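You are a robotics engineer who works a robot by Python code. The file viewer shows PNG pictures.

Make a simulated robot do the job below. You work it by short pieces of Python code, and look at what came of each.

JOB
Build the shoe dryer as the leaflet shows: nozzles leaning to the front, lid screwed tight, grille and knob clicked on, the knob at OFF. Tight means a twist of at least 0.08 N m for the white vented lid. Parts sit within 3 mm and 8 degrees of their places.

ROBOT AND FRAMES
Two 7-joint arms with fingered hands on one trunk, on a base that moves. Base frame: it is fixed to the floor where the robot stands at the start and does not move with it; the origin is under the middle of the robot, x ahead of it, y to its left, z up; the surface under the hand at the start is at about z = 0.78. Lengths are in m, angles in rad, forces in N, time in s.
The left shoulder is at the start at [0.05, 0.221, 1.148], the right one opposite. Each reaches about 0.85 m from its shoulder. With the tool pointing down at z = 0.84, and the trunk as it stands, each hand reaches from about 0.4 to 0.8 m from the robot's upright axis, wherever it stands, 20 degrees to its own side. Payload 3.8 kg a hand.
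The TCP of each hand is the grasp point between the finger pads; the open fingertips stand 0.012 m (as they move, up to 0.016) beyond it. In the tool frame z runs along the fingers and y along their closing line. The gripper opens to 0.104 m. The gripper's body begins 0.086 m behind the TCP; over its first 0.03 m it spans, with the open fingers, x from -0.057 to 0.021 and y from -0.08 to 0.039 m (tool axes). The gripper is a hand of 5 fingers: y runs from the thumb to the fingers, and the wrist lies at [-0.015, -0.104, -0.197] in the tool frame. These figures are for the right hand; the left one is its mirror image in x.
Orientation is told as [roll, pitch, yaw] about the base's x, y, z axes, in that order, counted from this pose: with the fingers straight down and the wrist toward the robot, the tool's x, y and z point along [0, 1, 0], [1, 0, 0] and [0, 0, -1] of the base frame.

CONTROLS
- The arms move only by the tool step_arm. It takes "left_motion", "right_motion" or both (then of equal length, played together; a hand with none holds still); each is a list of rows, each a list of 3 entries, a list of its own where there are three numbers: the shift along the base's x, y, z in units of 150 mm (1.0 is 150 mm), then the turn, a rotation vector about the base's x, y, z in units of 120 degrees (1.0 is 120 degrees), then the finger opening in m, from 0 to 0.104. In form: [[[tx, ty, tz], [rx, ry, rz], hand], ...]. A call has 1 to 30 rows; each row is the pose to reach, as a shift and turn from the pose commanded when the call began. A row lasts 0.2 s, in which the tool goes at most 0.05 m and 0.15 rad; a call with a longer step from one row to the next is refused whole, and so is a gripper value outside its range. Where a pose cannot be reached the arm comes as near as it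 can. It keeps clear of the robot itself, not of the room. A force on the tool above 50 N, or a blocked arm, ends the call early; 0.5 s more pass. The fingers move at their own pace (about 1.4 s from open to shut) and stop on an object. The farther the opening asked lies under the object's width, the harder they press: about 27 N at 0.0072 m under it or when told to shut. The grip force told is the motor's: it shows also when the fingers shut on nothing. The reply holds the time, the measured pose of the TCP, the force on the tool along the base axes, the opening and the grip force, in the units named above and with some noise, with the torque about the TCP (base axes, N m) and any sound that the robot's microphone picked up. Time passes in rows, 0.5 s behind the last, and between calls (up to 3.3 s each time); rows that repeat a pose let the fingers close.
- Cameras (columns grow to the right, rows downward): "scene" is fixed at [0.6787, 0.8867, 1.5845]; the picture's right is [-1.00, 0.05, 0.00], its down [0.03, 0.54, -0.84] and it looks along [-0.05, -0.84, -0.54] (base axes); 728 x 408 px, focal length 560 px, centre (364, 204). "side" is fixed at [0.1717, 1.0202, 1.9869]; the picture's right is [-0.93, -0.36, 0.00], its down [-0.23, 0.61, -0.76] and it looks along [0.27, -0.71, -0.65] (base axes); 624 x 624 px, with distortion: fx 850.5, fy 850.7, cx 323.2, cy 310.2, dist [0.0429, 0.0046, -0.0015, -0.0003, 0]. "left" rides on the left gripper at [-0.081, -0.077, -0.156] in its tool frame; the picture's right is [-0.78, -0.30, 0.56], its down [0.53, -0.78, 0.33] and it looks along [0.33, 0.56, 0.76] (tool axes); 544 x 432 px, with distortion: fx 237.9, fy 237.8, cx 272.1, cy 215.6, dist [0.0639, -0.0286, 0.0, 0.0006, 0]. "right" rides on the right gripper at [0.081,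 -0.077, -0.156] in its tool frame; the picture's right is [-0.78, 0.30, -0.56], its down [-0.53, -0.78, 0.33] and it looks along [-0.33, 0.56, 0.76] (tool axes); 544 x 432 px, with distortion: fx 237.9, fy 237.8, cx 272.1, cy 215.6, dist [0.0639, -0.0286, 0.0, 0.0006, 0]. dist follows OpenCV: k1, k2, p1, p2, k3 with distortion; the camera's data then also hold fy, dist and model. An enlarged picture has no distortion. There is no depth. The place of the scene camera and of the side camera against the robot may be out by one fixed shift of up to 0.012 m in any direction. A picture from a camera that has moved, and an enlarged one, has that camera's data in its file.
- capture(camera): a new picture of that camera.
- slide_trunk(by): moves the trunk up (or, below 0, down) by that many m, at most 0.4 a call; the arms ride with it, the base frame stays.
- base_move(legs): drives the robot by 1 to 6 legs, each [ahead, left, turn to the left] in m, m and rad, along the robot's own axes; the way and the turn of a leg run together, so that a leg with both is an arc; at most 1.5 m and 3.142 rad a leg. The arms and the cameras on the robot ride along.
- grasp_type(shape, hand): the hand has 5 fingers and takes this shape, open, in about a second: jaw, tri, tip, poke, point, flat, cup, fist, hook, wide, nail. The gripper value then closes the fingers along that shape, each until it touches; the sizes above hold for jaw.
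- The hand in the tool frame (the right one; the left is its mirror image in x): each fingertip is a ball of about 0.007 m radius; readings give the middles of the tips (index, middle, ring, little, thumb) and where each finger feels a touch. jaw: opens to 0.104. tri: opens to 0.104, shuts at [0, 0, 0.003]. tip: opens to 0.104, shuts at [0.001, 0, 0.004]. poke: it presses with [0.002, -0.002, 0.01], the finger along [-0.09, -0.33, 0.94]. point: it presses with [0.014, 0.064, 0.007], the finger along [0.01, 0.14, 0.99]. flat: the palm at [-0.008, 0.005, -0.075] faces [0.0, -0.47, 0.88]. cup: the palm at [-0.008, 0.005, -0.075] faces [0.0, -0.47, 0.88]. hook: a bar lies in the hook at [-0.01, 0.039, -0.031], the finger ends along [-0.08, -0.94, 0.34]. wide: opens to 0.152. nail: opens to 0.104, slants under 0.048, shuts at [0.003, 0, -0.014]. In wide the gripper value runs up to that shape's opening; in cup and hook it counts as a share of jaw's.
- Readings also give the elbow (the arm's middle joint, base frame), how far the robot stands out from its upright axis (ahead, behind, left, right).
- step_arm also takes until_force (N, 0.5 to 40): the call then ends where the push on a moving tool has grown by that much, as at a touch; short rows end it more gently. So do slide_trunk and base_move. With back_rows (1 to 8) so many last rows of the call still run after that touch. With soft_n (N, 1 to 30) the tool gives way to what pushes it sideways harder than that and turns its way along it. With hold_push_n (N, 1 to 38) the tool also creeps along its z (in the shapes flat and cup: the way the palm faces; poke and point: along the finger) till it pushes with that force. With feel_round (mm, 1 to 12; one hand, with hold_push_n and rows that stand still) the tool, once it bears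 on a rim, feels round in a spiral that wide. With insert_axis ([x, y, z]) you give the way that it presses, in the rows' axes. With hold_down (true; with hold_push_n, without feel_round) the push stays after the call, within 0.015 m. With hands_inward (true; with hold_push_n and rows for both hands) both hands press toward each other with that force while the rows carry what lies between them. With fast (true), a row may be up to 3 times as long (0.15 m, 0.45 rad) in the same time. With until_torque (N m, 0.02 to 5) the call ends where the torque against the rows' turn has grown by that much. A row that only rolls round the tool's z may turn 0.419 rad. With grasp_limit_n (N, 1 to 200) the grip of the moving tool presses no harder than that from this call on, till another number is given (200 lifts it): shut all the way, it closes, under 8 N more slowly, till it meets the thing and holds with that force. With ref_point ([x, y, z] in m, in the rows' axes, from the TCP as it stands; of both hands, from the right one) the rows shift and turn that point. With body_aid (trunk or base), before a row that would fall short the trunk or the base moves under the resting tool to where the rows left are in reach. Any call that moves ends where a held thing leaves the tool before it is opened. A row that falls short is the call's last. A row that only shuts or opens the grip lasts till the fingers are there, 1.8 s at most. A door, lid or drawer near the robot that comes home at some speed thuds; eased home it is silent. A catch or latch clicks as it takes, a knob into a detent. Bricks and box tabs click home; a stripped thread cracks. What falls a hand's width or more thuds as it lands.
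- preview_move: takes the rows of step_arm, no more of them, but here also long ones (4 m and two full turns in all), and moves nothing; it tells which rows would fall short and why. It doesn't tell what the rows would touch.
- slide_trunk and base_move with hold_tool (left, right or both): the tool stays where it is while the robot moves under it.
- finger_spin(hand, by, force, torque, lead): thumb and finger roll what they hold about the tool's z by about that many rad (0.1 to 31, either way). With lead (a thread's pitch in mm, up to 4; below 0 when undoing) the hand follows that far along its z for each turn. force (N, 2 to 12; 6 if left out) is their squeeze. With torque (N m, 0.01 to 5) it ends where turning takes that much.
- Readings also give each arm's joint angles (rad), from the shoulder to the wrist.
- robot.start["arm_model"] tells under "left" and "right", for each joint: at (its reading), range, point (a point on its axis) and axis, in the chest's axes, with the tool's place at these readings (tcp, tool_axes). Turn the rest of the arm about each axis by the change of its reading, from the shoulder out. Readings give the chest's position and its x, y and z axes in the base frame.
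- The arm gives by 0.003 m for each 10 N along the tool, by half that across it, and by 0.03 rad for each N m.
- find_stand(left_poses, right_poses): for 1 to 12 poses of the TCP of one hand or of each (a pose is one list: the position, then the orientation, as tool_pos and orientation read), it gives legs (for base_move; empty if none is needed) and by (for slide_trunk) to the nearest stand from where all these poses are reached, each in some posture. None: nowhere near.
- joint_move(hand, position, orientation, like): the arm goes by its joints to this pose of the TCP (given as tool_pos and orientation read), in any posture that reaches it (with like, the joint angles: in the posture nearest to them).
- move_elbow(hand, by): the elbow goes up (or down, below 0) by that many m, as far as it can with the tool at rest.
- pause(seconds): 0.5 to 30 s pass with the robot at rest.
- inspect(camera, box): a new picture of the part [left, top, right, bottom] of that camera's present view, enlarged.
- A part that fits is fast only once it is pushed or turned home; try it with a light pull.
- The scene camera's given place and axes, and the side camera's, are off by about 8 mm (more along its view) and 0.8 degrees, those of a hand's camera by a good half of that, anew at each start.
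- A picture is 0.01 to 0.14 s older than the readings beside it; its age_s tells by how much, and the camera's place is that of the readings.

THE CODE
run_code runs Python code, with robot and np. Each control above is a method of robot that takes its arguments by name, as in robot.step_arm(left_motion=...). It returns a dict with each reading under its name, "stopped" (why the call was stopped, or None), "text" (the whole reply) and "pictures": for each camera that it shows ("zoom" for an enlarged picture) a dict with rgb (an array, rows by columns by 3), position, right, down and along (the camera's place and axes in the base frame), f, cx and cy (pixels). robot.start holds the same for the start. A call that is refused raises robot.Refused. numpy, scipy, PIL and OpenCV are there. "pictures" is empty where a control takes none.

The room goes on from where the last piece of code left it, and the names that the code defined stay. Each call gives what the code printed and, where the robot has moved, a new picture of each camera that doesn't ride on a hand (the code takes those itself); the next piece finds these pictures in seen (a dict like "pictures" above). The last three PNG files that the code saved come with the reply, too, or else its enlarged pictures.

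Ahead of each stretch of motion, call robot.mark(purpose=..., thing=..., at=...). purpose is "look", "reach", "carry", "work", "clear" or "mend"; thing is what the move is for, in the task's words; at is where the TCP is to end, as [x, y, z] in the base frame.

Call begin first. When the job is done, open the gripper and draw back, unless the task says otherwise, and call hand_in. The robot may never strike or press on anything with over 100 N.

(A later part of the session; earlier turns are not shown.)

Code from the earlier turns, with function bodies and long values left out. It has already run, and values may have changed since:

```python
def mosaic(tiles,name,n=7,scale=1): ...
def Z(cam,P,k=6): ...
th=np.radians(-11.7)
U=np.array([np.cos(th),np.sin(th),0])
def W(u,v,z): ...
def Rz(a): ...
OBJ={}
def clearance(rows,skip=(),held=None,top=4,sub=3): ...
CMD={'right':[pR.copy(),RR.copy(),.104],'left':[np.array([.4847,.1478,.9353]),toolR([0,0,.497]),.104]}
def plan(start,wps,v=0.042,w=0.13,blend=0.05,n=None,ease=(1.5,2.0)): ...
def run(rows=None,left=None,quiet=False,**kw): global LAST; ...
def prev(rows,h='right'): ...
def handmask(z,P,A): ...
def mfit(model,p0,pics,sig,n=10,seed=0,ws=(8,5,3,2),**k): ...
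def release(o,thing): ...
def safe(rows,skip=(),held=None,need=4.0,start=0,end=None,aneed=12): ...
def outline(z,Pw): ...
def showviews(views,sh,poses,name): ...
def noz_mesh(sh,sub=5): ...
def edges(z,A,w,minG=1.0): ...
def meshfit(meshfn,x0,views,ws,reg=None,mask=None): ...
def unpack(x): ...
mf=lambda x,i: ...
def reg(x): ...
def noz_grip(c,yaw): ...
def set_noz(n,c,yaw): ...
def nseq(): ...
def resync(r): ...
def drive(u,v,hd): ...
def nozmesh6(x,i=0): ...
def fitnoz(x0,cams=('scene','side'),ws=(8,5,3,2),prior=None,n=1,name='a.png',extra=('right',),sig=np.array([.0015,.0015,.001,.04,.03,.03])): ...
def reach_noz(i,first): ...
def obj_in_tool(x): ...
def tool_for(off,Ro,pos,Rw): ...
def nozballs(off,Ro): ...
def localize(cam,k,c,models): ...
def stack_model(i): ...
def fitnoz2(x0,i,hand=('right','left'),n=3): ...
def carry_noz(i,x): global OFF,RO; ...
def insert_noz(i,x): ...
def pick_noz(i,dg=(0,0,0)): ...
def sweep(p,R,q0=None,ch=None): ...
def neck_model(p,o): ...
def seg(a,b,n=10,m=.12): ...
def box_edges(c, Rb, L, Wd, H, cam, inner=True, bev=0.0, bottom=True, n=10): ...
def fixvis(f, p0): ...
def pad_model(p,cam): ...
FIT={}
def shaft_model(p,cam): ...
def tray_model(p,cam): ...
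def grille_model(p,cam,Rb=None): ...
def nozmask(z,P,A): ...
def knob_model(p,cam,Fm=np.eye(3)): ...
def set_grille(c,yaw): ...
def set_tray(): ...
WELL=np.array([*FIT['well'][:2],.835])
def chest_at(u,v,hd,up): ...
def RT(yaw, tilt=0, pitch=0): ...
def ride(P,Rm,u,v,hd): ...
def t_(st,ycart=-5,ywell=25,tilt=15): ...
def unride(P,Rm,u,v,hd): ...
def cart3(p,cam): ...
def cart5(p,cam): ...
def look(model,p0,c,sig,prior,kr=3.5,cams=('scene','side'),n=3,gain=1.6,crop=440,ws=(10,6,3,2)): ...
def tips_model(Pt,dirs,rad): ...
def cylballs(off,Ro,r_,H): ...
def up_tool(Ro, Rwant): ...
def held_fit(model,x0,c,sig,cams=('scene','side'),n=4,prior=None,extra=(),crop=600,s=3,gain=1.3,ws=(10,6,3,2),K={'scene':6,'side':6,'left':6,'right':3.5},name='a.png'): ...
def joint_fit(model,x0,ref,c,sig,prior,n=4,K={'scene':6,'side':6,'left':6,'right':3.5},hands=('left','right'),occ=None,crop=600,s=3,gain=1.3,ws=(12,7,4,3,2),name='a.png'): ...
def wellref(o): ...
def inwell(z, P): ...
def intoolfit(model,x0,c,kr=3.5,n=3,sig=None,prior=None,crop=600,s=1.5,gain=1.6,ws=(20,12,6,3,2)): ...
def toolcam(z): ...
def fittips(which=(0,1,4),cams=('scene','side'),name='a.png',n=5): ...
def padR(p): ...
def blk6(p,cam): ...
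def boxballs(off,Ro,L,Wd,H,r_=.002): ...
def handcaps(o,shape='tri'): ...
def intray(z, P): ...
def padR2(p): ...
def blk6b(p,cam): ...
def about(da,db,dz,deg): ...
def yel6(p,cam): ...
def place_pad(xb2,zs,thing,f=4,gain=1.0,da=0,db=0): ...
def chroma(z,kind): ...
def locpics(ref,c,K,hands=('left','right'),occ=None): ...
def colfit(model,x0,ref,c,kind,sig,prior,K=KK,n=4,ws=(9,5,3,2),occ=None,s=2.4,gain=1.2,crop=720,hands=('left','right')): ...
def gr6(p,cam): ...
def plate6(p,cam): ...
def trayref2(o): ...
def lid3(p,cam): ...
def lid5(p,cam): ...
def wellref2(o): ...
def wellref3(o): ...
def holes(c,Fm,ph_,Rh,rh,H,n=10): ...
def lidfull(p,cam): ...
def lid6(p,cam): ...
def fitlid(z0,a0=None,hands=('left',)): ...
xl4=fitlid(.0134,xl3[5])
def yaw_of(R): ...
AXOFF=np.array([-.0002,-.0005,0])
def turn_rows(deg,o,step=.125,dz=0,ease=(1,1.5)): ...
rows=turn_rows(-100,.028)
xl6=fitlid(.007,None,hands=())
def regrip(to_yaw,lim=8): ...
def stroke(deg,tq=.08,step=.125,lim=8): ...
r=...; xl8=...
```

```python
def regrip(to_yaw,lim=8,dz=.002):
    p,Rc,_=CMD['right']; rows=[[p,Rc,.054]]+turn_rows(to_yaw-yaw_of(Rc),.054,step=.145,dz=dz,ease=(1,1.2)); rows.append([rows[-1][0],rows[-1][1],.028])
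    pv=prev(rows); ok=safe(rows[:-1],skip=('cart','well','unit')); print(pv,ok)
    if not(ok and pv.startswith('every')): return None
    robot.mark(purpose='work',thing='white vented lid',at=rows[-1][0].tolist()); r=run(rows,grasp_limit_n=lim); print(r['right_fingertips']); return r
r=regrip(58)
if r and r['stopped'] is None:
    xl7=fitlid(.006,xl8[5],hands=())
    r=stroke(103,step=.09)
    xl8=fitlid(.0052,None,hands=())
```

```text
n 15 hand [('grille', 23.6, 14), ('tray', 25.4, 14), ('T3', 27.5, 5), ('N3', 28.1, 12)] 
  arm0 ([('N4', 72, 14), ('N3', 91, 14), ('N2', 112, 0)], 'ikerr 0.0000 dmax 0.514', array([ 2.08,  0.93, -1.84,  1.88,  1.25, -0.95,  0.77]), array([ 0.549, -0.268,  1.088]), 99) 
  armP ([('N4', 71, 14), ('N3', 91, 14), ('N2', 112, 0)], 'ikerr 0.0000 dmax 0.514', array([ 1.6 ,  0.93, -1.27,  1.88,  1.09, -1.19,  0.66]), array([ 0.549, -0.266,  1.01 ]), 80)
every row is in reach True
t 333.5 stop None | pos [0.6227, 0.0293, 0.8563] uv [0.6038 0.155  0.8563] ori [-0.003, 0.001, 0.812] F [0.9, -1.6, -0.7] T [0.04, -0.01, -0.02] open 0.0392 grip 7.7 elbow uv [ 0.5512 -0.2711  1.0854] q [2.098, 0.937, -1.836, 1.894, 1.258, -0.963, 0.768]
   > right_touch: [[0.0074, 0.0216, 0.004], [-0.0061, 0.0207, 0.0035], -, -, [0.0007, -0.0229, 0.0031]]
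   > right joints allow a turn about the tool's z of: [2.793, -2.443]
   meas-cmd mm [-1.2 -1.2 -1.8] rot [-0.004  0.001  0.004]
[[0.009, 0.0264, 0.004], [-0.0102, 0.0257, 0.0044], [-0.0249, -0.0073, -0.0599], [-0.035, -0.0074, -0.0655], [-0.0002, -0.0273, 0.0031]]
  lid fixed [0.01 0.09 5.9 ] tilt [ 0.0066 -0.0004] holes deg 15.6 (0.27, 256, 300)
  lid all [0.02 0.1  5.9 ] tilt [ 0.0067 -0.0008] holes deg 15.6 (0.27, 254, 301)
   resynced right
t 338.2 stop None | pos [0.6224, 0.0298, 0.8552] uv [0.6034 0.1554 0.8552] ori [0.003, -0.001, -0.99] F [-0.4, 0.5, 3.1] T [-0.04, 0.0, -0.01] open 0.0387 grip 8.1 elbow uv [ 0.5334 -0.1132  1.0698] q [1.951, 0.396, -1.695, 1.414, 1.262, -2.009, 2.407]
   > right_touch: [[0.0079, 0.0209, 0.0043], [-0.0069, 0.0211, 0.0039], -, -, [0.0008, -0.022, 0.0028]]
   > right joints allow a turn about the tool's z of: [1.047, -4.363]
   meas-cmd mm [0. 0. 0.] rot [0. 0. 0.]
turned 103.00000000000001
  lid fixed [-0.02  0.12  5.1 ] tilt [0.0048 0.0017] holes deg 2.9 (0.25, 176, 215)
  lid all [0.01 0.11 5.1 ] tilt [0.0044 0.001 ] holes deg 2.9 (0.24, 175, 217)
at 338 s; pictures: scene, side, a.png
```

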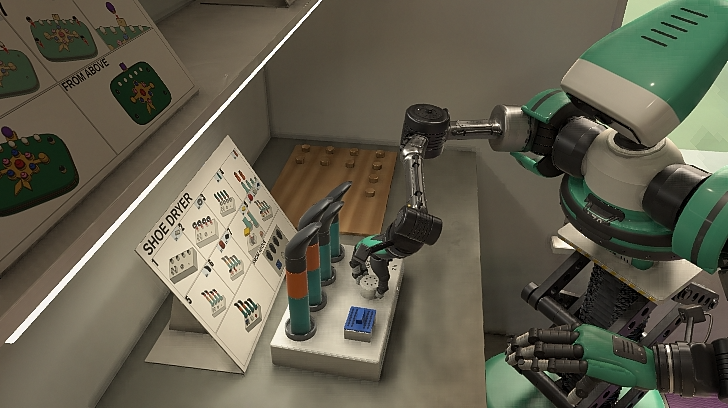

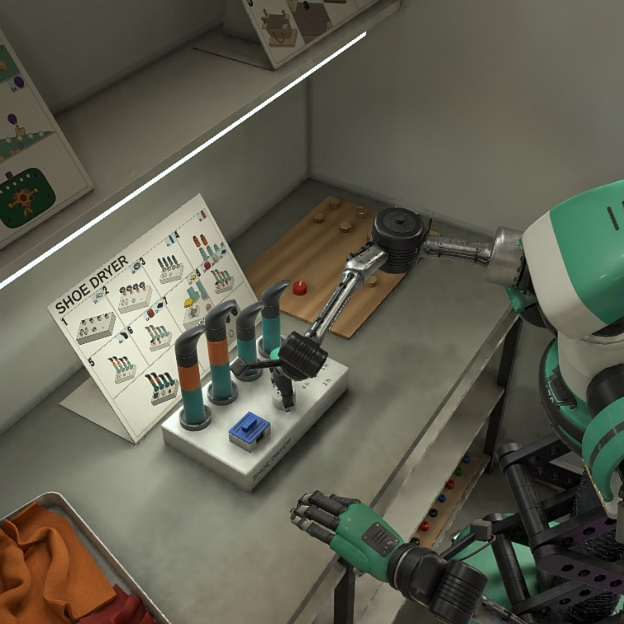

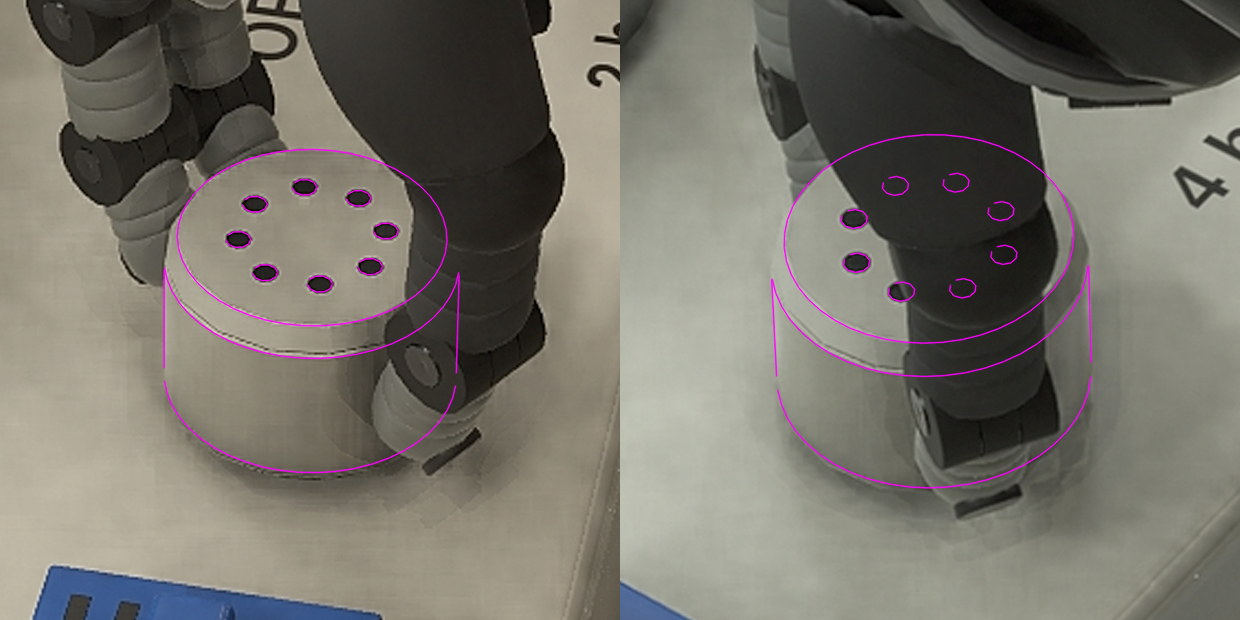

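```python
r=regrip(58)
if r and r['stopped'] is None:
    xl7=fitlid(.005,xl8[5],hands=())
    r=stroke(103,step=.09)
    xl8=fitlid(.0044,None,hands=())
```

```text
n 15 hand [('grille', 23.4, 14), ('tray', 25.1, 14), ('T3', 27.5, 5), ('N3', 28.1, 12)] 
  arm0 ([('N4', 72, 14), ('N3', 90, 14), ('N2', 111, 0)], 'ikerr 0.0000 dmax 0.512', array([ 2.16,  0.92, -1.91,  1.89,  1.28, -0.93,  0.79]), array([ 0.549, -0.267,  1.095]), 102) 
  armP ([('N4', 71, 14), ('N3', 90, 14), ('N2', 111, 0)], 'ikerr 0.0000 dmax 0.512', array([ 1.62,  0.93, -1.28,  1.89,  1.1 , -1.19,  0.66]), array([ 0.551, -0.266,  1.009]), 80)
every row is in reach True
t 343.6 stop None | pos [0.6226, 0.0308, 0.8557] uv [0.6034 0.1564 0.8557] ori [-0.005, 0.001, 0.811] F [-1.9, -2.2, -0.1] T [-0.03, -0.03, -0.03] open 0.0394 grip 8.6 elbow uv [ 0.5503 -0.2702  1.083 ] q [2.103, 0.935, -1.845, 1.894, 1.26, -0.958, 0.768]
   > right_touch: [[0.0074, 0.0216, 0.004], [-0.0069, 0.0209, 0.0032], -, -, [0.0006, -0.0223, 0.0032]]
   > right joints allow a turn about the tool's z of: [2.793, -2.443]
   meas-cmd mm [-1.3  0.3 -1.5] rot [-0.005 -0.001  0.003]
[[0.009, 0.0264, 0.004], [-0.0086, 0.0261, 0.0029], [-0.025, -0.0065, -0.0604], [-0.0362, -0.0074, -0.0664], [-0.0002, -0.0273, 0.0031]]
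  lid fixed [ 0.   -0.03  4.99] tilt [0.0033 0.0013] holes deg 2.4 (0.26, 259, 294)
  lid all [ 0.01 -0.01  5.  ] tilt [0.0036 0.0008] holes deg 2.4 (0.27, 257, 293)
   resynced right
t 348.4 stop None | pos [0.6233, 0.0299, 0.8548] uv [0.6043 0.1557 0.8548] ori [0.006, -0.001, -0.991] F [-3.0, -0.9, 2.6] T [0.02, -0.01, -0.02] open 0.0391 grip 7.9 elbow uv [ 0.5338 -0.1095  1.0704] q [1.955, 0.396, -1.7, 1.41, 1.267, -2.004, 2.405]
   > right_touch: [[0.0076, 0.0212, 0.0036], [-0.0071, 0.0215, 0.0036], -, -, [0.0003, -0.0221, 0.0033]]
   > right joints allow a turn about the tool's z of: [1.047, -4.363]
   meas-cmd mm [0. 0. 0.] rot [0. 0. 0.]
turned 103.00000000000001
  lid fixed [ 0.04 -0.1   4.08] tilt [0.0035 0.0002] holes deg 35.1 (0.25, 180, 221)
  lid all [-0.02 -0.09  4.09] tilt [0.0035 0.0021] holes deg 35.1 (0.27, 179, 221)
at 348 s; pictures: scene, side, a.png
```

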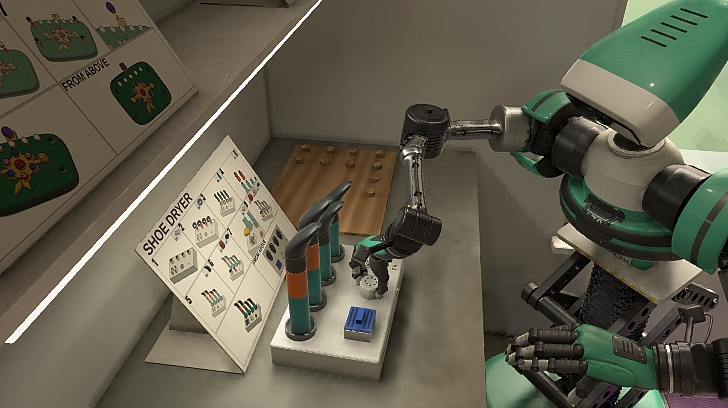

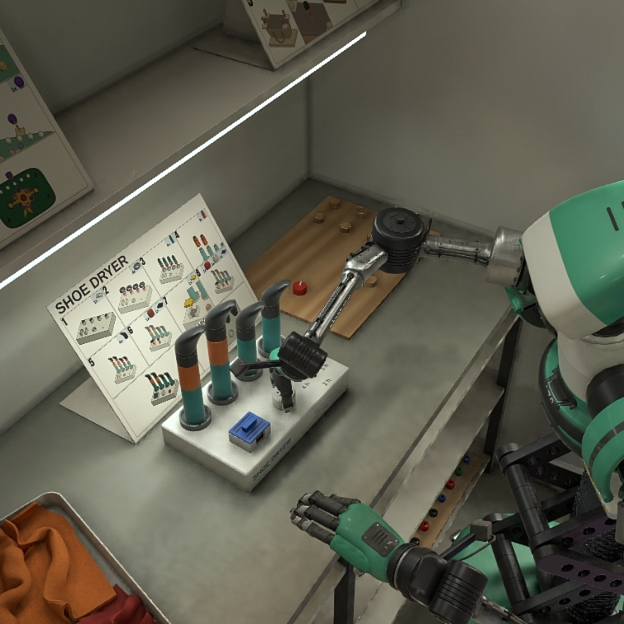

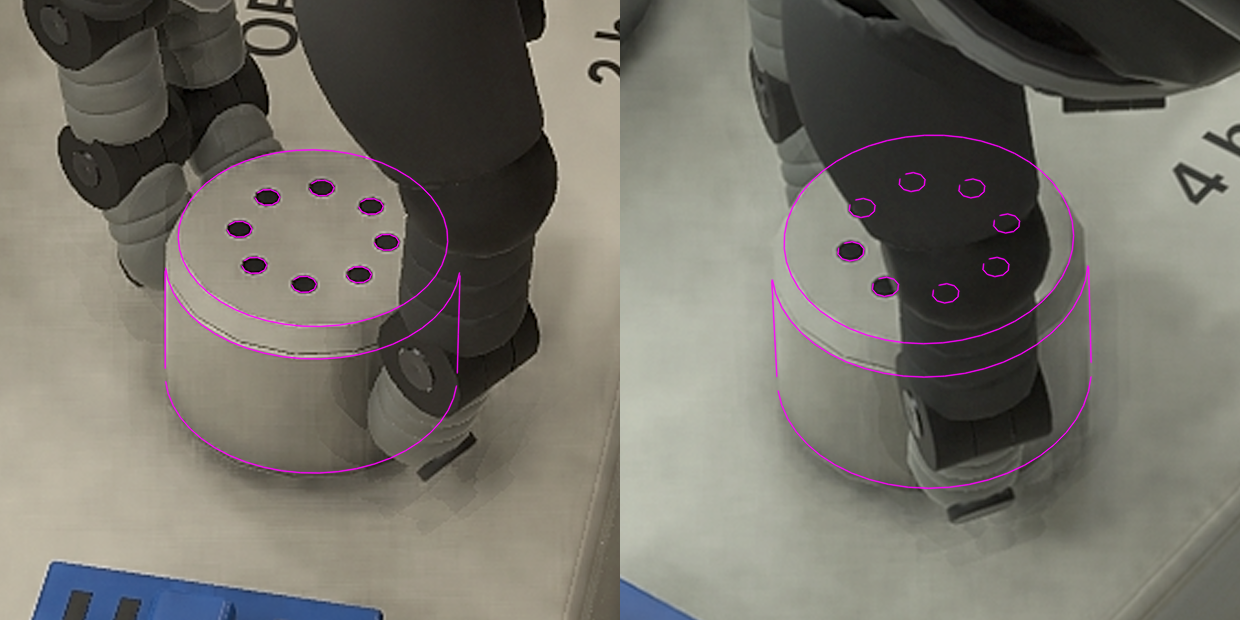

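```python
r=regrip(58)
if r and r['stopped'] is None:
    xl7=fitlid(.004,xl8[5],hands=())
    r=stroke(105,step=.10)
    xl8=fitlid(.0033,None,hands=())
```

```text
n 15 hand [('grille', 23.3, 14), ('tray', 24.9, 14), ('T3', 27.5, 5), ('N3', 28.1, 12)] 
  arm0 ([('N4', 72, 14), ('N3', 90, 14), ('N2', 112, 0)], 'ikerr 0.0000 dmax 0.513', array([ 2.19,  0.92, -1.94,  1.89,  1.29, -0.91,  0.79]), array([ 0.547, -0.266,  1.099]), 103) 
  armP ([('N4', 71, 14), ('N3', 90, 14), ('N2', 112, 0)], 'ikerr 0.0000 dmax 0.513', array([ 1.62,  0.93, -1.27,  1.89,  1.09, -1.2 ,  0.66]), array([ 0.55 , -0.266,  1.007]), 80)
every row is in reach True
t 353.7 stop None | pos [0.6239, 0.0302, 0.8533] uv [0.6048 0.1561 0.8533] ori [-0.005, -0.001, 0.805] F [-1.0, -1.6, 0.0] T [-0.03, -0.02, -0.06] open 0.0404 grip 8.0 elbow uv [ 0.5521 -0.27    1.085 ] q [2.068, 0.932, -1.836, 1.888, 1.23, -0.955, 0.785]
   > right_touch: [[0.0075, 0.0209, 0.0049], [-0.007, 0.0218, 0.0027], -, -, [-0.0005, -0.0219, 0.003]]
   > right joints allow a turn about the tool's z of: [2.793, -2.443]
   meas-cmd mm [ 0.  -0.3 -3.5] rot [-0.003 -0.002 -0.003]
[[0.0092, 0.026, 0.0043], [-0.0086, 0.0261, 0.0029], [-0.0245, -0.0069, -0.0602], [-0.0358, -0.0074, -0.0657], [-0.0002, -0.0273, 0.0031]]
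  lid fixed [ 0.05 -0.13  4.02] tilt [ 0.004  -0.0003] holes deg 35.1 (0.25, 258, 289)
  lid all [ 0.06 -0.14  4.01] tilt [ 0.0043 -0.0006] holes deg 35.1 (0.26, 258, 289)
   resynced right
t 358.0 stop None | pos [0.6232, 0.03, 0.8529] uv [0.6042 0.1558 0.8529] ori [0.002, 0.001, -1.02] F [-2.0, 1.6, 2.4] T [0.02, 0.01, 0.02] open 0.0387 grip 7.7 elbow uv [ 0.5304 -0.1075  1.0644] q [1.913, 0.384, -1.676, 1.381, 1.246, -2.018, 2.421]
   > right_touch: [[0.0082, 0.0218, 0.0031], [-0.0068, 0.0205, 0.0032], -, -, [-0.0003, -0.0222, 0.0027]]
   > right joints allow a turn about the tool's z of: [1.047, -4.363]
   meas-cmd mm [0. 0. 0.] rot [0. 0. 0.]
turned 105.0
  lid fixed [0.08 0.16 3.39] tilt [0.0052 0.    ] holes deg 21.7 (0.26, 167, 210)
  lid all [0.07 0.14 3.37] tilt [0.0055 0.    ] holes deg 21.7 (0.26, 168, 211)
at 358 s; pictures: scene, side, a.png
```

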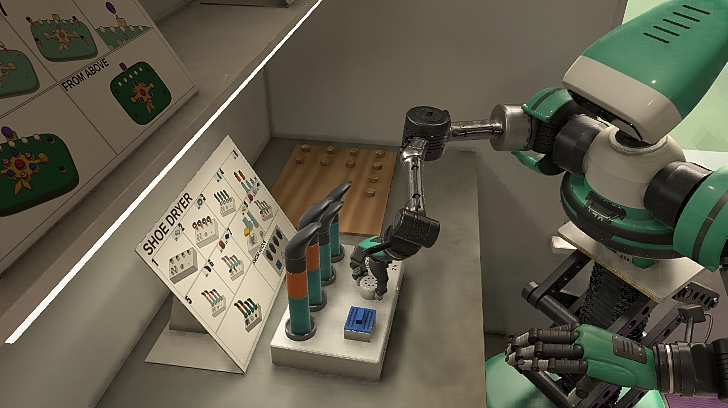

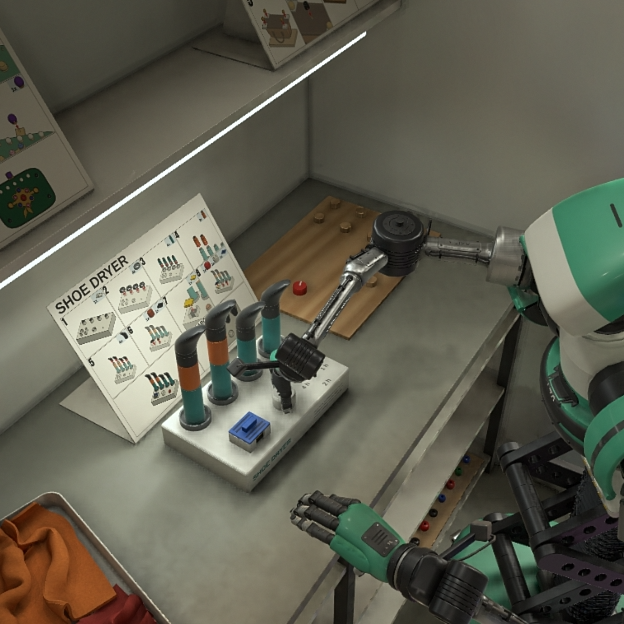

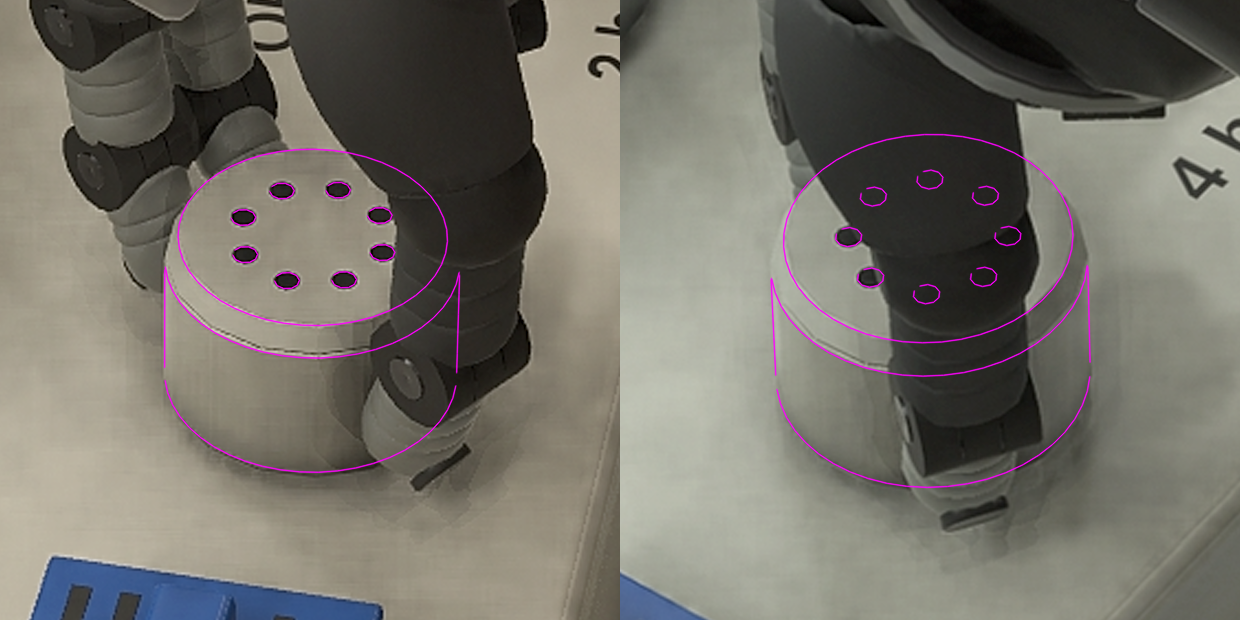

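```python
r=regrip(58,dz=.004)
if r and r['stopped'] is None:
    xl7=fitlid(.0033,xl8[5],hands=())
    r=stroke(105,step=.09)
    xl8=fitlid(.0026,None,hands=())
```

```text
n 15 hand [('grille', 23.3, 14), ('tray', 25.0, 14), ('T3', 27.6, 5), ('N3', 28.1, 12)] 
  arm0 ([('N4', 72, 14), ('N3', 90, 14), ('N2', 110, 0)], 'ikerr 0.0000 dmax 0.518', array([ 2.2 ,  0.9 , -1.99,  1.88,  1.29, -0.88,  0.8 ]), array([ 0.545, -0.265,  1.109]), 105) 
  armP ([('N4', 71, 14), ('N3', 90, 14), ('N2', 110, 0)], 'ikerr 0.0000 dmax 0.518', array([ 1.63,  0.93, -1.31,  1.88,  1.1 , -1.17,  0.67]), array([ 0.55 , -0.267,  1.015]), 81)
every row is in reach True
t 363.3 stop None | pos [0.6239, 0.0302, 0.855] uv [0.6048 0.1561 0.855 ] ori [0.0, -0.004, 0.808] F [-0.3, -0.5, -0.3] T [0.02, -0.04, 0.03] open 0.0387 grip 7.7 elbow uv [ 0.5496 -0.269   1.0922] q [2.133, 0.929, -1.899, 1.892, 1.26, -0.923, 0.789]
   > right_touch: [[0.0079, 0.0205, 0.0038], [-0.0071, 0.0203, 0.003], -, -, [-0.0004, -0.0213, 0.0027]]
   > right joints allow a turn about the tool's z of: [2.793, -2.443]
   meas-cmd mm [ 0.  -0.3 -1.9] rot [ 0.002 -0.001 -0.   ]
[[0.0087, 0.0254, 0.0038], [-0.0098, 0.0246, 0.0033], [-0.0247, -0.0069, -0.0597], [-0.0357, -0.0082, -0.0654], [0.0, -0.0284, 0.0026]]
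  lid fixed [ 0.04 -0.09  3.23] tilt [0.0038 0.0017] holes deg 21.4 (0.25, 258, 298)
  lid all [ 0.05 -0.1   3.23] tilt [0.0039 0.0016] holes deg 21.4 (0.26, 257, 298)
   resynced right
t 368.2 stop None | pos [0.6227, 0.0298, 0.8519] uv [0.6037 0.1555 0.8519] ori [-0.002, 0.001, -1.025] F [-1.7, 0.4, 3.2] T [-0.02, -0.03, 0.03] open 0.0387 grip 7.7 elbow uv [ 0.5294 -0.1079  1.0773] q [1.97, 0.377, -1.742, 1.377, 1.311, -1.986, 2.429]
   > right_touch: [[0.0067, 0.0194, 0.0043], [-0.0069, 0.0209, 0.0034], -, -, [-0.0006, -0.0227, 0.0031]]
   > right joints allow a turn about the tool's z of: [1.047, -4.363]
   meas-cmd mm [0. 0. 0.] rot [0. 0. 0.]
turned 105.0
  lid fixed [-0.12  0.29  2.53] tilt [0.0088 0.0065] holes deg 7.1 (0.27, 161, 207)
  lid all [-0.11  0.28  2.51] tilt [0.0092 0.0067] holes deg 7.1 (0.26, 161, 208)
at 368 s; pictures: scene, side, a.png
```

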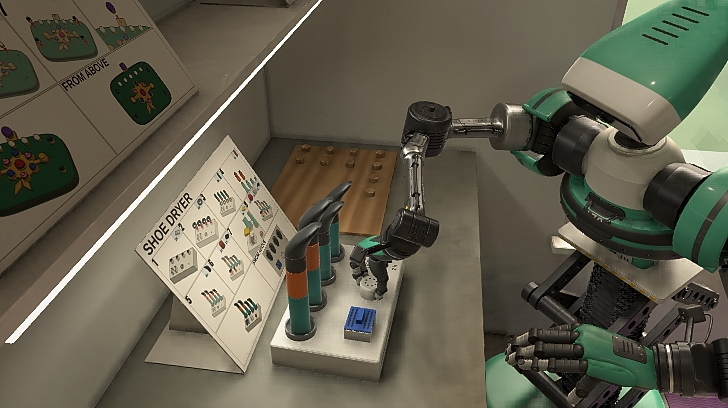

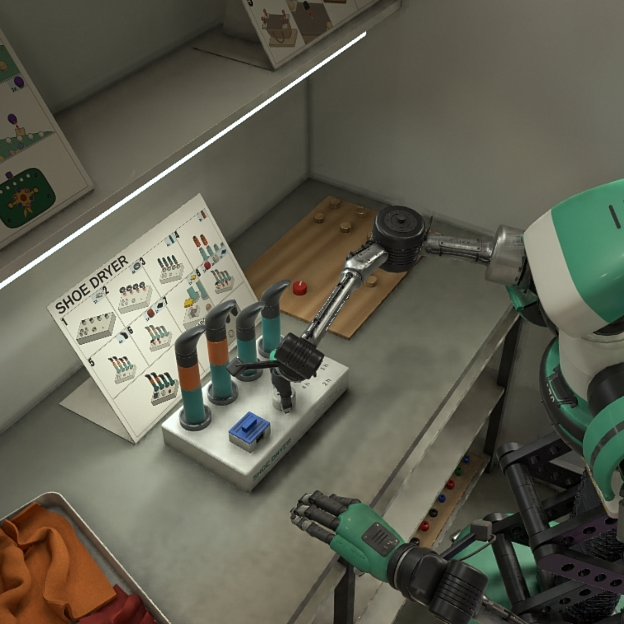

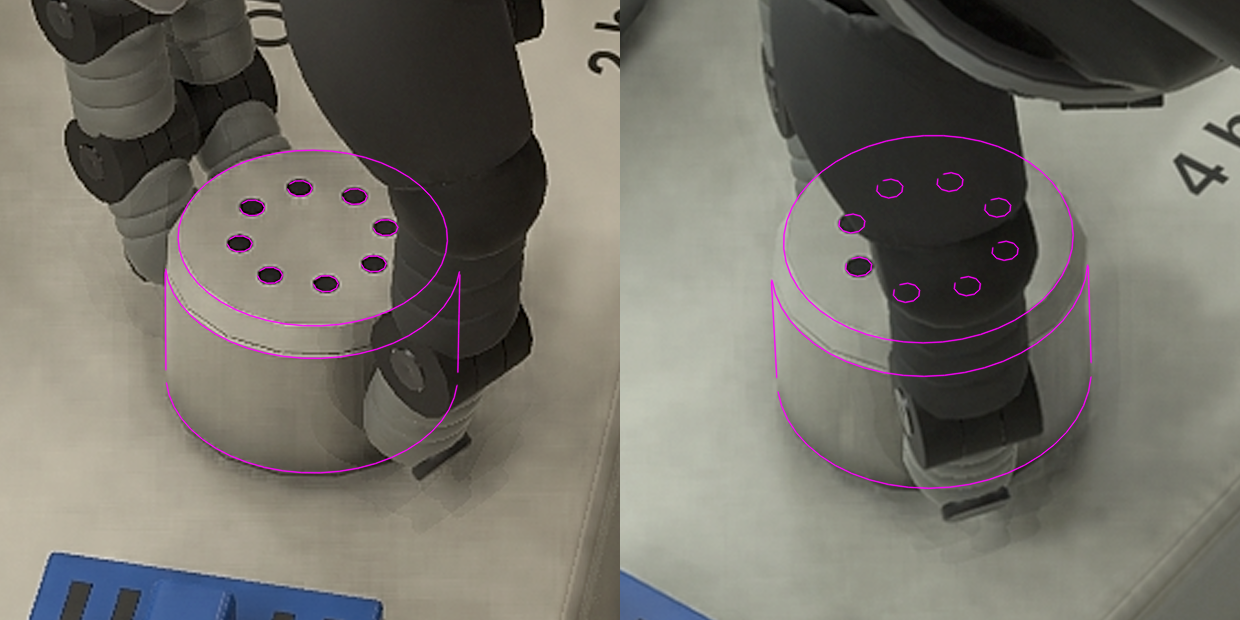

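```python
r=regrip(58,dz=.0035)
if r and r['stopped'] is None:
    xl7=fitlid(.0024,xl8[5],hands=())
    r=stroke(105,step=.09)
    xl8=fitlid(.0017,None,hands=())
```

```text
n 15 hand [('grille', 23.0, 14), ('tray', 24.5, 14), ('T3', 27.6, 5), ('yel', 28.1, 14)] 
  arm0 ([('N4', 71, 14), ('N3', 90, 14), ('N2', 110, 0)], 'ikerr 0.0000 dmax 0.518', array([ 2.24,  0.89, -2.02,  1.88,  1.3 , -0.87,  0.81]), array([ 0.545, -0.264,  1.112]), 106) 
  armP ([('N4', 71, 14), ('N3', 90, 14), ('N2', 110, 0)], 'ikerr 0.0000 dmax 0.518', array([ 1.68,  0.94, -1.36,  1.88,  1.11, -1.15,  0.68]), array([ 0.551, -0.268,  1.02 ]), 83)
every row is in reach True
t 373.5 stop None | pos [0.6243, 0.029, 0.8553] uv [0.6054 0.155  0.8553] ori [-0.001, 0.0, 0.807] F [-1.4, -1.8, -0.3] T [0.01, -0.01, 0.0] open 0.0396 grip 7.9 elbow uv [ 0.5496 -0.2671  1.0913] q [2.131, 0.93, -1.881, 1.894, 1.265, -0.939, 0.782]
   > right_touch: [[0.0068, 0.0199, 0.0039], [-0.0067, 0.0204, 0.0021], -, -, [0.0001, -0.0225, 0.0027]]
   > right joints allow a turn about the tool's z of: [2.793, -2.443]
   meas-cmd mm [ 0.4 -1.5 -0.1] rot [-0.001  0.001 -0.001]
[[0.0083, 0.0251, 0.004], [-0.0083, 0.0259, 0.003], [-0.0252, -0.0063, -0.0602], [-0.0359, -0.0074, -0.0654], [0.0, -0.0284, 0.0026]]
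  lid fixed [ 0.11 -0.15  2.26] tilt [ 0.0029 -0.0012] holes deg 7.4 (0.26, 260, 296)
  lid all [ 0.11 -0.12  2.29] tilt [ 0.0028 -0.0017] holes deg 7.4 (0.26, 261, 297)
   resynced right
t 378.2 stop stopped in row 21 (right hand): the torque grew by the amount asked; the commanded pose is now the measured one | pos [0.6221, 0.0304, 0.8526] uv [0.603  0.1559 0.8526] ori [0.006, 0.0, -0.886] F [-3.2, -1.7, 0.0] T [-0.04, -0.02, 0.09] open 0.0393 grip 8.5 elbow uv [ 0.5348 -0.1176  1.0786] q [1.991, 0.422, -1.744, 1.471, 1.265, -1.944, 2.344]
   > right_touch: [[0.007, 0.0206, 0.0044], [-0.0071, 0.0216, 0.0038], -, -, [0.0012, -0.0214, 0.0025]]
   > right joints allow a turn about the tool's z of: [1.047, -4.712]
   > stopped in row 21 (right hand): the torque grew by the amount asked; the commanded pose is now the measured one
   meas-cmd mm [0. 0. 0.] rot [0. 0. 0.]
turned 97.06406064859092
  lid fixed [ 0.1  -0.03  1.52] tilt [ 0.0045 -0.    ] holes deg 1.8 (0.25, 204, 243)
  lid all [ 0.1  -0.02  1.52] tilt [ 0.005  -0.0004] holes deg 1.8 (0.26, 205, 244)
at 378 s; pictures: scene, side, a.png
```

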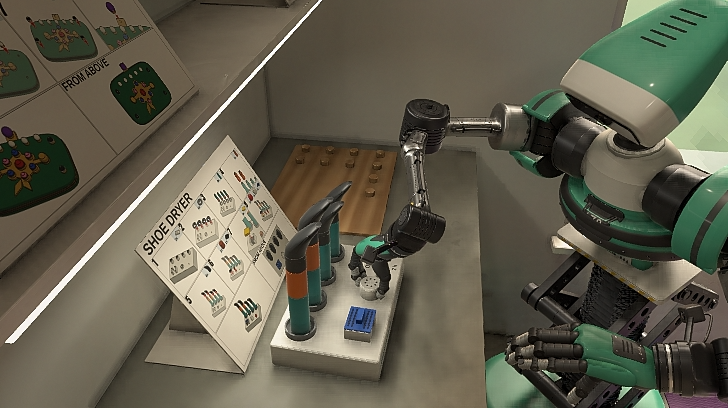

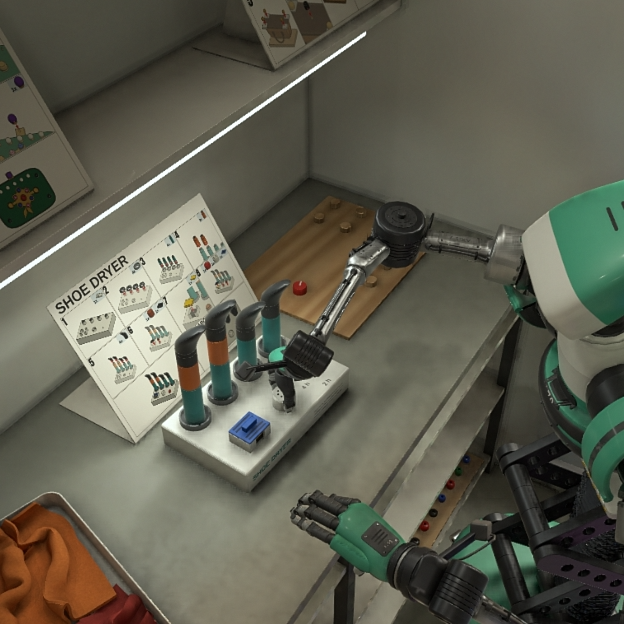

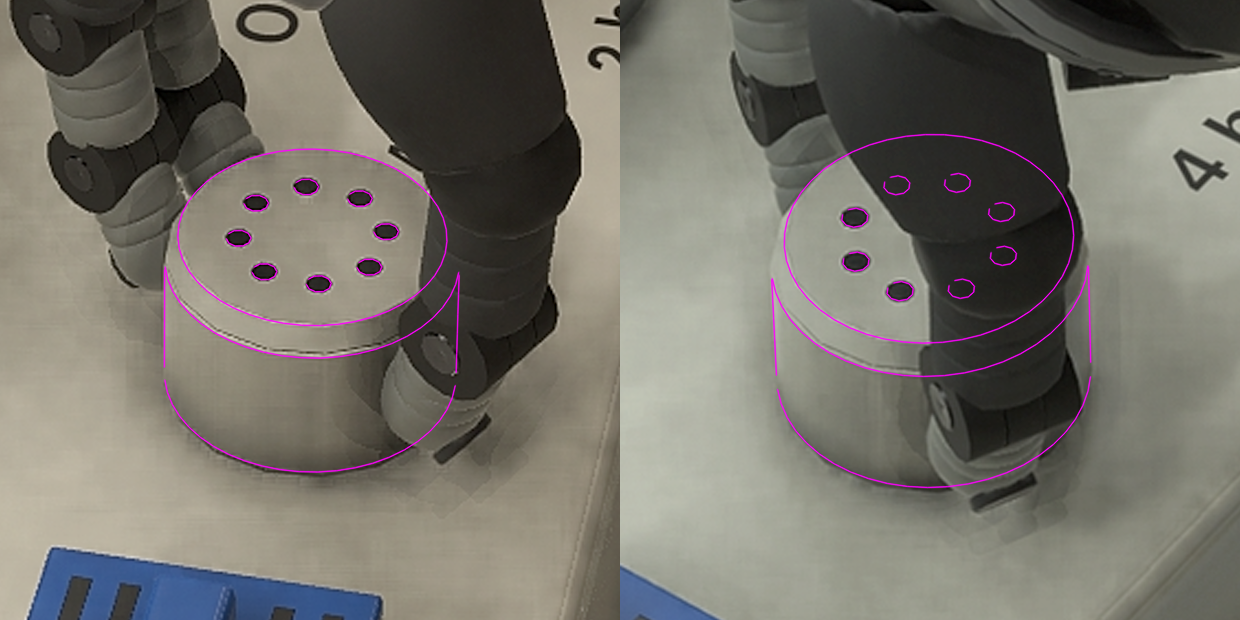

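```python
rows=turn_rows(-18,.028,step=.02,ease=(.5,.5)); print(len(rows),prev(rows),safe(rows,skip=('cart','well','unit')))
y0=yaw_of(CMD['right'][1])
robot.mark(purpose='work',thing='white vented lid',at=rows[-1][0].tolist())
r=run(rows,until_torque=.07,grasp_limit_n=10); print('turned',y0-yaw_of(CMD['right'][1]), r['right_torque'])
xl9=fitlid(.0015,None,hands=())
```

```text
n 17 hand [('grille', 39.3, 16), ('tray', 40.6, 16), ('N1', 41.7, 16), ('yel', 44.3, 16)] 
  arm0 ([('N4', 96, 0), ('N3', 98, 16), ('N2', 101, 16)], 'ikerr 0.0000 dmax 0.531', array([ 2.05,  0.31, -1.85,  1.29,  1.48, -1.97,  2.58]), array([ 0.521, -0.092,  1.092]), 107) 
  armP ([('N4', 92, 2), ('N3', 96, 16), ('N2', 101, 16)], 'ikerr 0.0000 dmax 0.531', array([ 2.01,  0.32, -1.8 ,  1.29,  1.44, -2.01,  2.57]), array([ 0.524, -0.093,  1.083]), 103)
17 every row is in reach True
   resynced right
t 383.7 stop stopped in row 14 (right hand): the torque grew by the amount asked; the commanded pose is now the measured one | pos [0.6222, 0.0305, 0.8523] uv [0.6031 0.156  0.8523] ori [0.007, 0.001, -1.114] F [-0.9, -0.3, 0.2] T [0.02, 0.03, 0.19] open 0.0393 grip 10.1 elbow uv [ 0.5117 -0.092   1.1216] q [2.187, 0.295, -2.037, 1.344, 1.607, -1.84, 2.524]
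   > right_touch: [[0.0066, 0.021, 0.0036], [-0.0073, 0.0211, 0.0025], -, -, [0.0005, -0.0223, 0.0028]]
   > right joints allow a turn about the tool's z of: [0.873, -4.887]
   > stopped in row 14 (right hand): the torque grew by the amount asked; the commanded pose is now the measured one
   meas-cmd mm [0. 0. 0.] rot [0. 0. 0.]
turned 13.063437728982777 [0.02, 0.03, 0.19]
  lid fixed [0.11 0.37 1.79] tilt [0.0055 0.0006] holes deg 36.3 (0.3, 157, 198)
  lid all [0.11 0.36 1.79] tilt [0.0055 0.001 ] holes deg 36.3 (0.32, 154, 198)
at 384 s; pictures: scene, side, a.png
```

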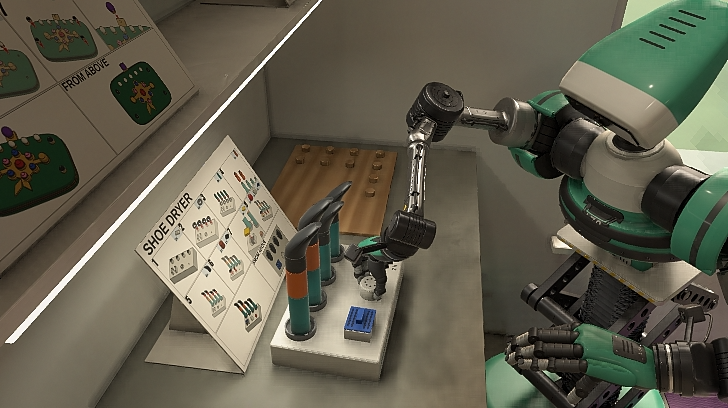

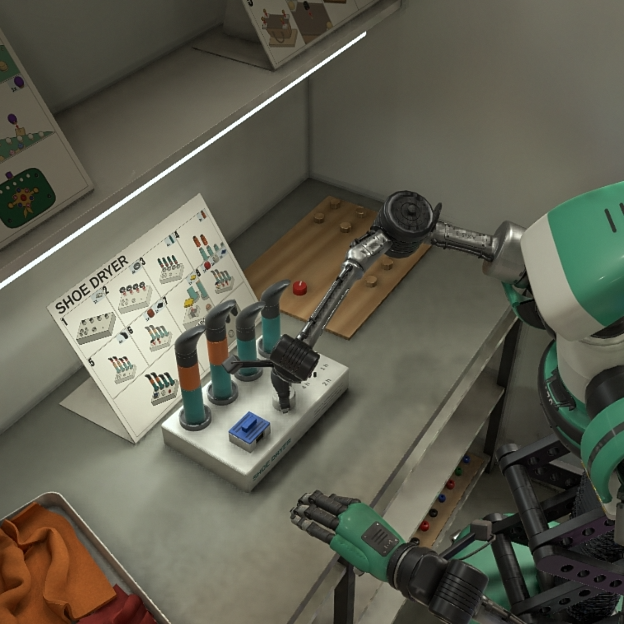

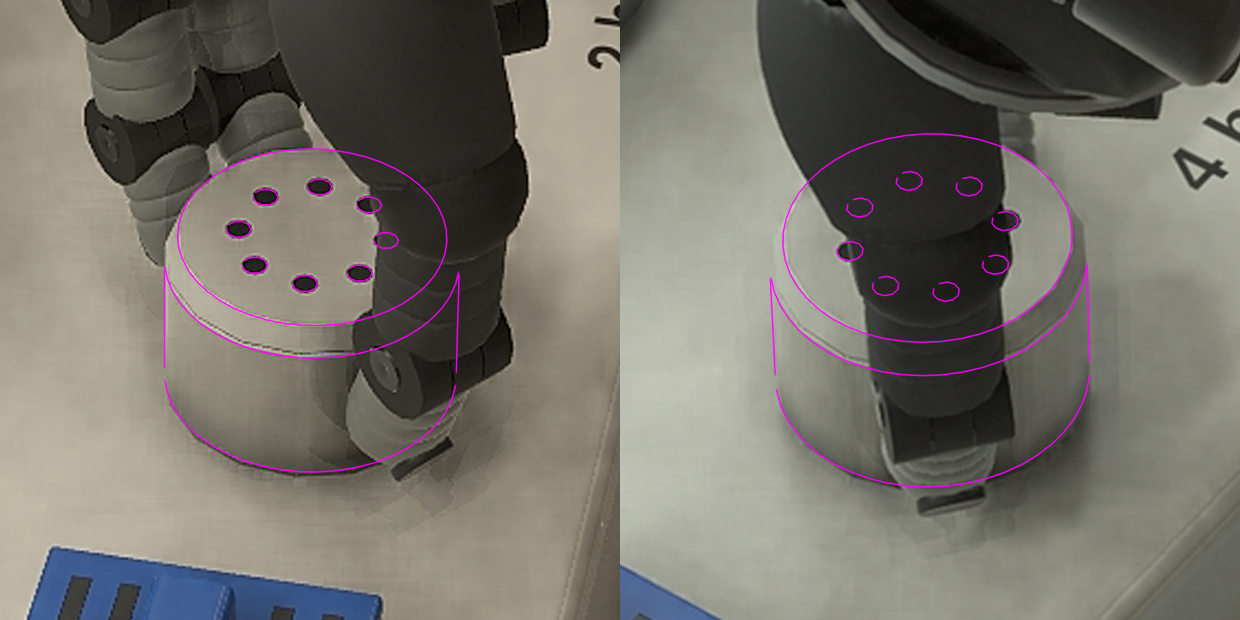

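```python
OBJ['lid']=[(*WELL[:2],.022,.835,.8635)]
p,Rc,o=CMD['right']; YK=-33; Rk=RT(YK); gk=np.array([*FIT['knob'][:2],.8045])
rows=plan([p,Rc,.054],[(p+[0,0,.04]-.003*U,None,None),(W(.585,.05,.91),RT(-40),None),(W(.60,-.08,.905),Rk,None),(gk+[0,0,.07]-.02*U,Rk,.05),(gk+[0,0,.03],None,None)],blend=[.015,.04,.06,.03],ease=(2.5,3))
pv=prev(rows+[[gk,Rk,.05]]); print(pv); ok=safe(rows+[[gk,Rk,.05]],start=1); print(ok,clearance(rows[:2],skip=('cart','well')))
if ok and pv.startswith('every'):
    r=release(.054,'white vented lid')
    xl9=fitlid(.0015,xl9[5],hands=())
    robot.mark(purpose='reach',thing='red knob',at=gk.tolist()); r=run(rows)
    if r['stopped'] is None:
        def knob4(p,cam): return knob_model([*p[:4],*FIT['knob'][4:11]],cam)
        c=FIT['knob'][:3]+[0,0,.01]
        pics=[Z('side',c,6)]
        pk,info,t=mfit(knob4,FIT['knob'][:4],pics,np.array([.001,.001,0,.02]),n=3,ws=(6,4,3,2),prior=[.005,.005,.0001,.1],mask=handmask,crop=600,s=2.5,gain=1.4)
        print('fixed shift',(pk[:3]-FIT['knob'][:3])*1000,np.degrees(pk[3]),info)
        z=toolcam(Z('right',c,3.5))
        ph,info,t2=mfit(knob4,pk,[z],np.array([.001,.001,.001,.02]),n=5,ws=(14,7,3,2),mask=handmask,crop=600,s=1.8,gain=1.4)
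        print('hand cam, cmd frame - fixed',(ph[:3]-pk[:3])*1000,np.degrees(ph[3]),info); mosaic(t+t2,'b.png',2)
```

```text
every row is in reach
n 16 hand [('board', 3.5, 14), ('knob', 8.0, 14), ('table', 13.0, 14), ('lid', 13.3, 0)] 
  arm0 ([('N2', 108, 0), ('N3', 113, 0), ('N4', 118, 0)], 'ikerr 0.0000 dmax 0.523', array([ 2.31,  1.39, -2.19,  1.75,  0.97, -1.45,  1.7 ]), array([ 0.503, -0.392,  1.059]), 99) 
  armP ([('N2', 107, 0), ('N3', 112, 0), ('N4', 115, 0)], 'ikerr 0.0000 dmax 0.523', array([ 1.62,  1.42, -1.42,  1.75,  0.88, -1.53,  1.64]), array([ 0.501, -0.395,  1.027]), 91)
False [('lid', np.float64(4.1), 1), ('unit', np.float64(14.1), 0), ('grille', np.float64(35.2), 0), ('N1', np.float64(36.5), 1)]
at 384 s; pictures: scene, side
```

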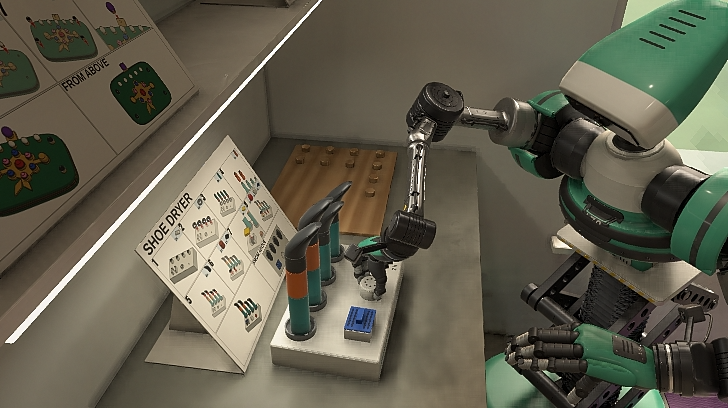

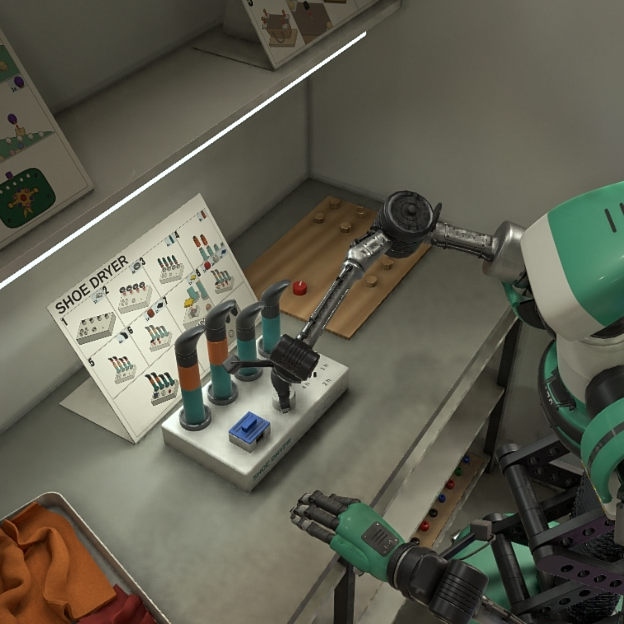

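```python
rows=plan([p,Rc,.058],[(p+[0,0,.05],None,None),(W(.585,.05,.912),RT(-40),None),(W(.60,-.08,.905),Rk,None),(gk+[0,0,.07]-.02*U,Rk,.05),(gk+[0,0,.03],None,None)],blend=[.015,.04,.06,.03],ease=(3,3))
pv=prev(rows); print(pv); ok=safe(rows,start=1); print(ok,clearance(rows[:2],skip=('cart','well')))
def knob4(p,cam): return knob_model([*p[:4],*FIT['knob'][4:11]],cam)
if ok and pv.startswith('every'):
    r=release(.058,'white vented lid')
    xl9=fitlid(.0015,xl9[5],hands=())
    robot.mark(purpose='reach',thing='red knob',at=gk.tolist()); r=run(rows)
    if r['stopped'] is None:
        c=FIT['knob'][:3]+[0,0,.01]
        pics=[Z('side',c,6)]
        pk,info,t=mfit(knob4,FIT['knob'][:4],pics,np.array([.001,.001,0,.02]),n=3,ws=(6,4,3,2),prior=[.005,.005,.0001,.1],mask=handmask,crop=600,s=2.5,gain=1.4)
        print('fixed shift',(pk[:3]-FIT['knob'][:3])*1000,np.degrees(pk[3]),info)
        z=toolcam(Z('right',c,3.5))
        ph,info,t2=mfit(knob4,FIT['knob'][:4],[z],np.array([.001,.001,.001,.02]),n=5,ws=(14,7,3,2),mask=handmask,crop=600,s=1.8,gain=1.4)
        print('hand cam, cmd frame - fixed',(ph[:3]-FIT['knob'][:3])*1000,np.degrees(ph[3]),info); mosaic(t+t2,'b.png',2)
        xl10=fitlid(.0015,xl9[5],hands=())
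```

```text
every row is in reach
n 16 hand [('lid', 10.6, 0), ('knob', 20.8, 14), ('cart', 20.9, 0), ('well', 25.6, 0)] 
  arm0 ([('N2', 107, 0), ('N3', 112, 0), ('N4', 117, 0)], 'ikerr 0.0000 dmax 0.524', array([ 2.42,  1.39, -2.23,  1.75,  1.  , -1.5 ,  1.66]), array([ 0.5  , -0.394,  1.066]), 98) 
  armP ([('N2', 107, 1), ('N3', 111, 0), ('N4', 114, 0)], 'ikerr 0.0000 dmax 0.524', array([ 1.68,  1.42, -1.41,  1.75,  0.9 , -1.59,  1.59]), array([ 0.5  , -0.396,  1.033]), 89)
True [('lid', np.float64(6.7), 0), ('unit', np.float64(12.5), 0), ('grille', np.float64(33.7), 0), ('tray', np.float64(34.8), 0)]
t 385.4 stop None | pos [0.6236, 0.0301, 0.853] uv [0.6045 0.1559 0.853 ] ori [0.008, -0.001, -1.118] F [-0.4, 0.0, -0.4] T [0.02, 0.01, 0.02] open 0.0574 grip 0.1 elbow uv [ 0.5117 -0.092   1.1216] q [2.185, 0.295, -2.037, 1.34, 1.609, -1.841, 2.525]
   > left_mean force: [-0.19, 0.13, 0.14]
   > right_mean force: [-0.28, -0.04, 0.34]
   > right joints allow a turn about the tool's z of: [0.873, -4.887]
   meas-cmd mm [ 1.4 -0.4  0.7] rot [-0.001 -0.002 -0.004]
  lid fixed [0.16 0.41 1.86] tilt [ 0.0029 -0.001 ] holes deg 36.3 (0.25, 163, 199)
  lid all [0.14 0.38 1.85] tilt [0.0028 0.0002] holes deg 36.3 (0.24, 162, 198)
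t 389.3 stop None | pos [0.7414, -0.3349, 0.8343] uv [ 0.7939 -0.1776  0.8343] ori [0.003, 0.002, -0.784] F [0.0, 0.3, 0.7] T [-0.03, -0.01, -0.02] open 0.051 grip 0.1 elbow uv [ 0.502  -0.3978  1.0655] q [2.423, 1.4, -2.224, 1.756, 1.0, -1.504, 1.653]
   > right joints allow a turn about the tool's z of: [1.92, -2.967]
   meas-cmd mm [ 1.7 -2.6 -0.2] rot [ 0.004 -0.001 -0.004]
fixed shift [-0.0411  0.0506 -0.0005] -80.82295749596703 (0.24, 100, 105)
hand cam, cmd frame - fixed [-0.7946  0.6903 -0.4404] -81.000097026775 (0.2, 106, 119)
  lid fixed [ 0.12 -0.08  1.4 ] tilt [0.0042 0.0009] holes deg 36.4 (0.25, 317, 357)
  lid all [ 0.12 -0.07  1.4 ] tilt [0.0044 0.0009] holes deg 36.4 (0.25, 318, 358)
at 389 s; pictures: scene, side, b.png, a.png
```

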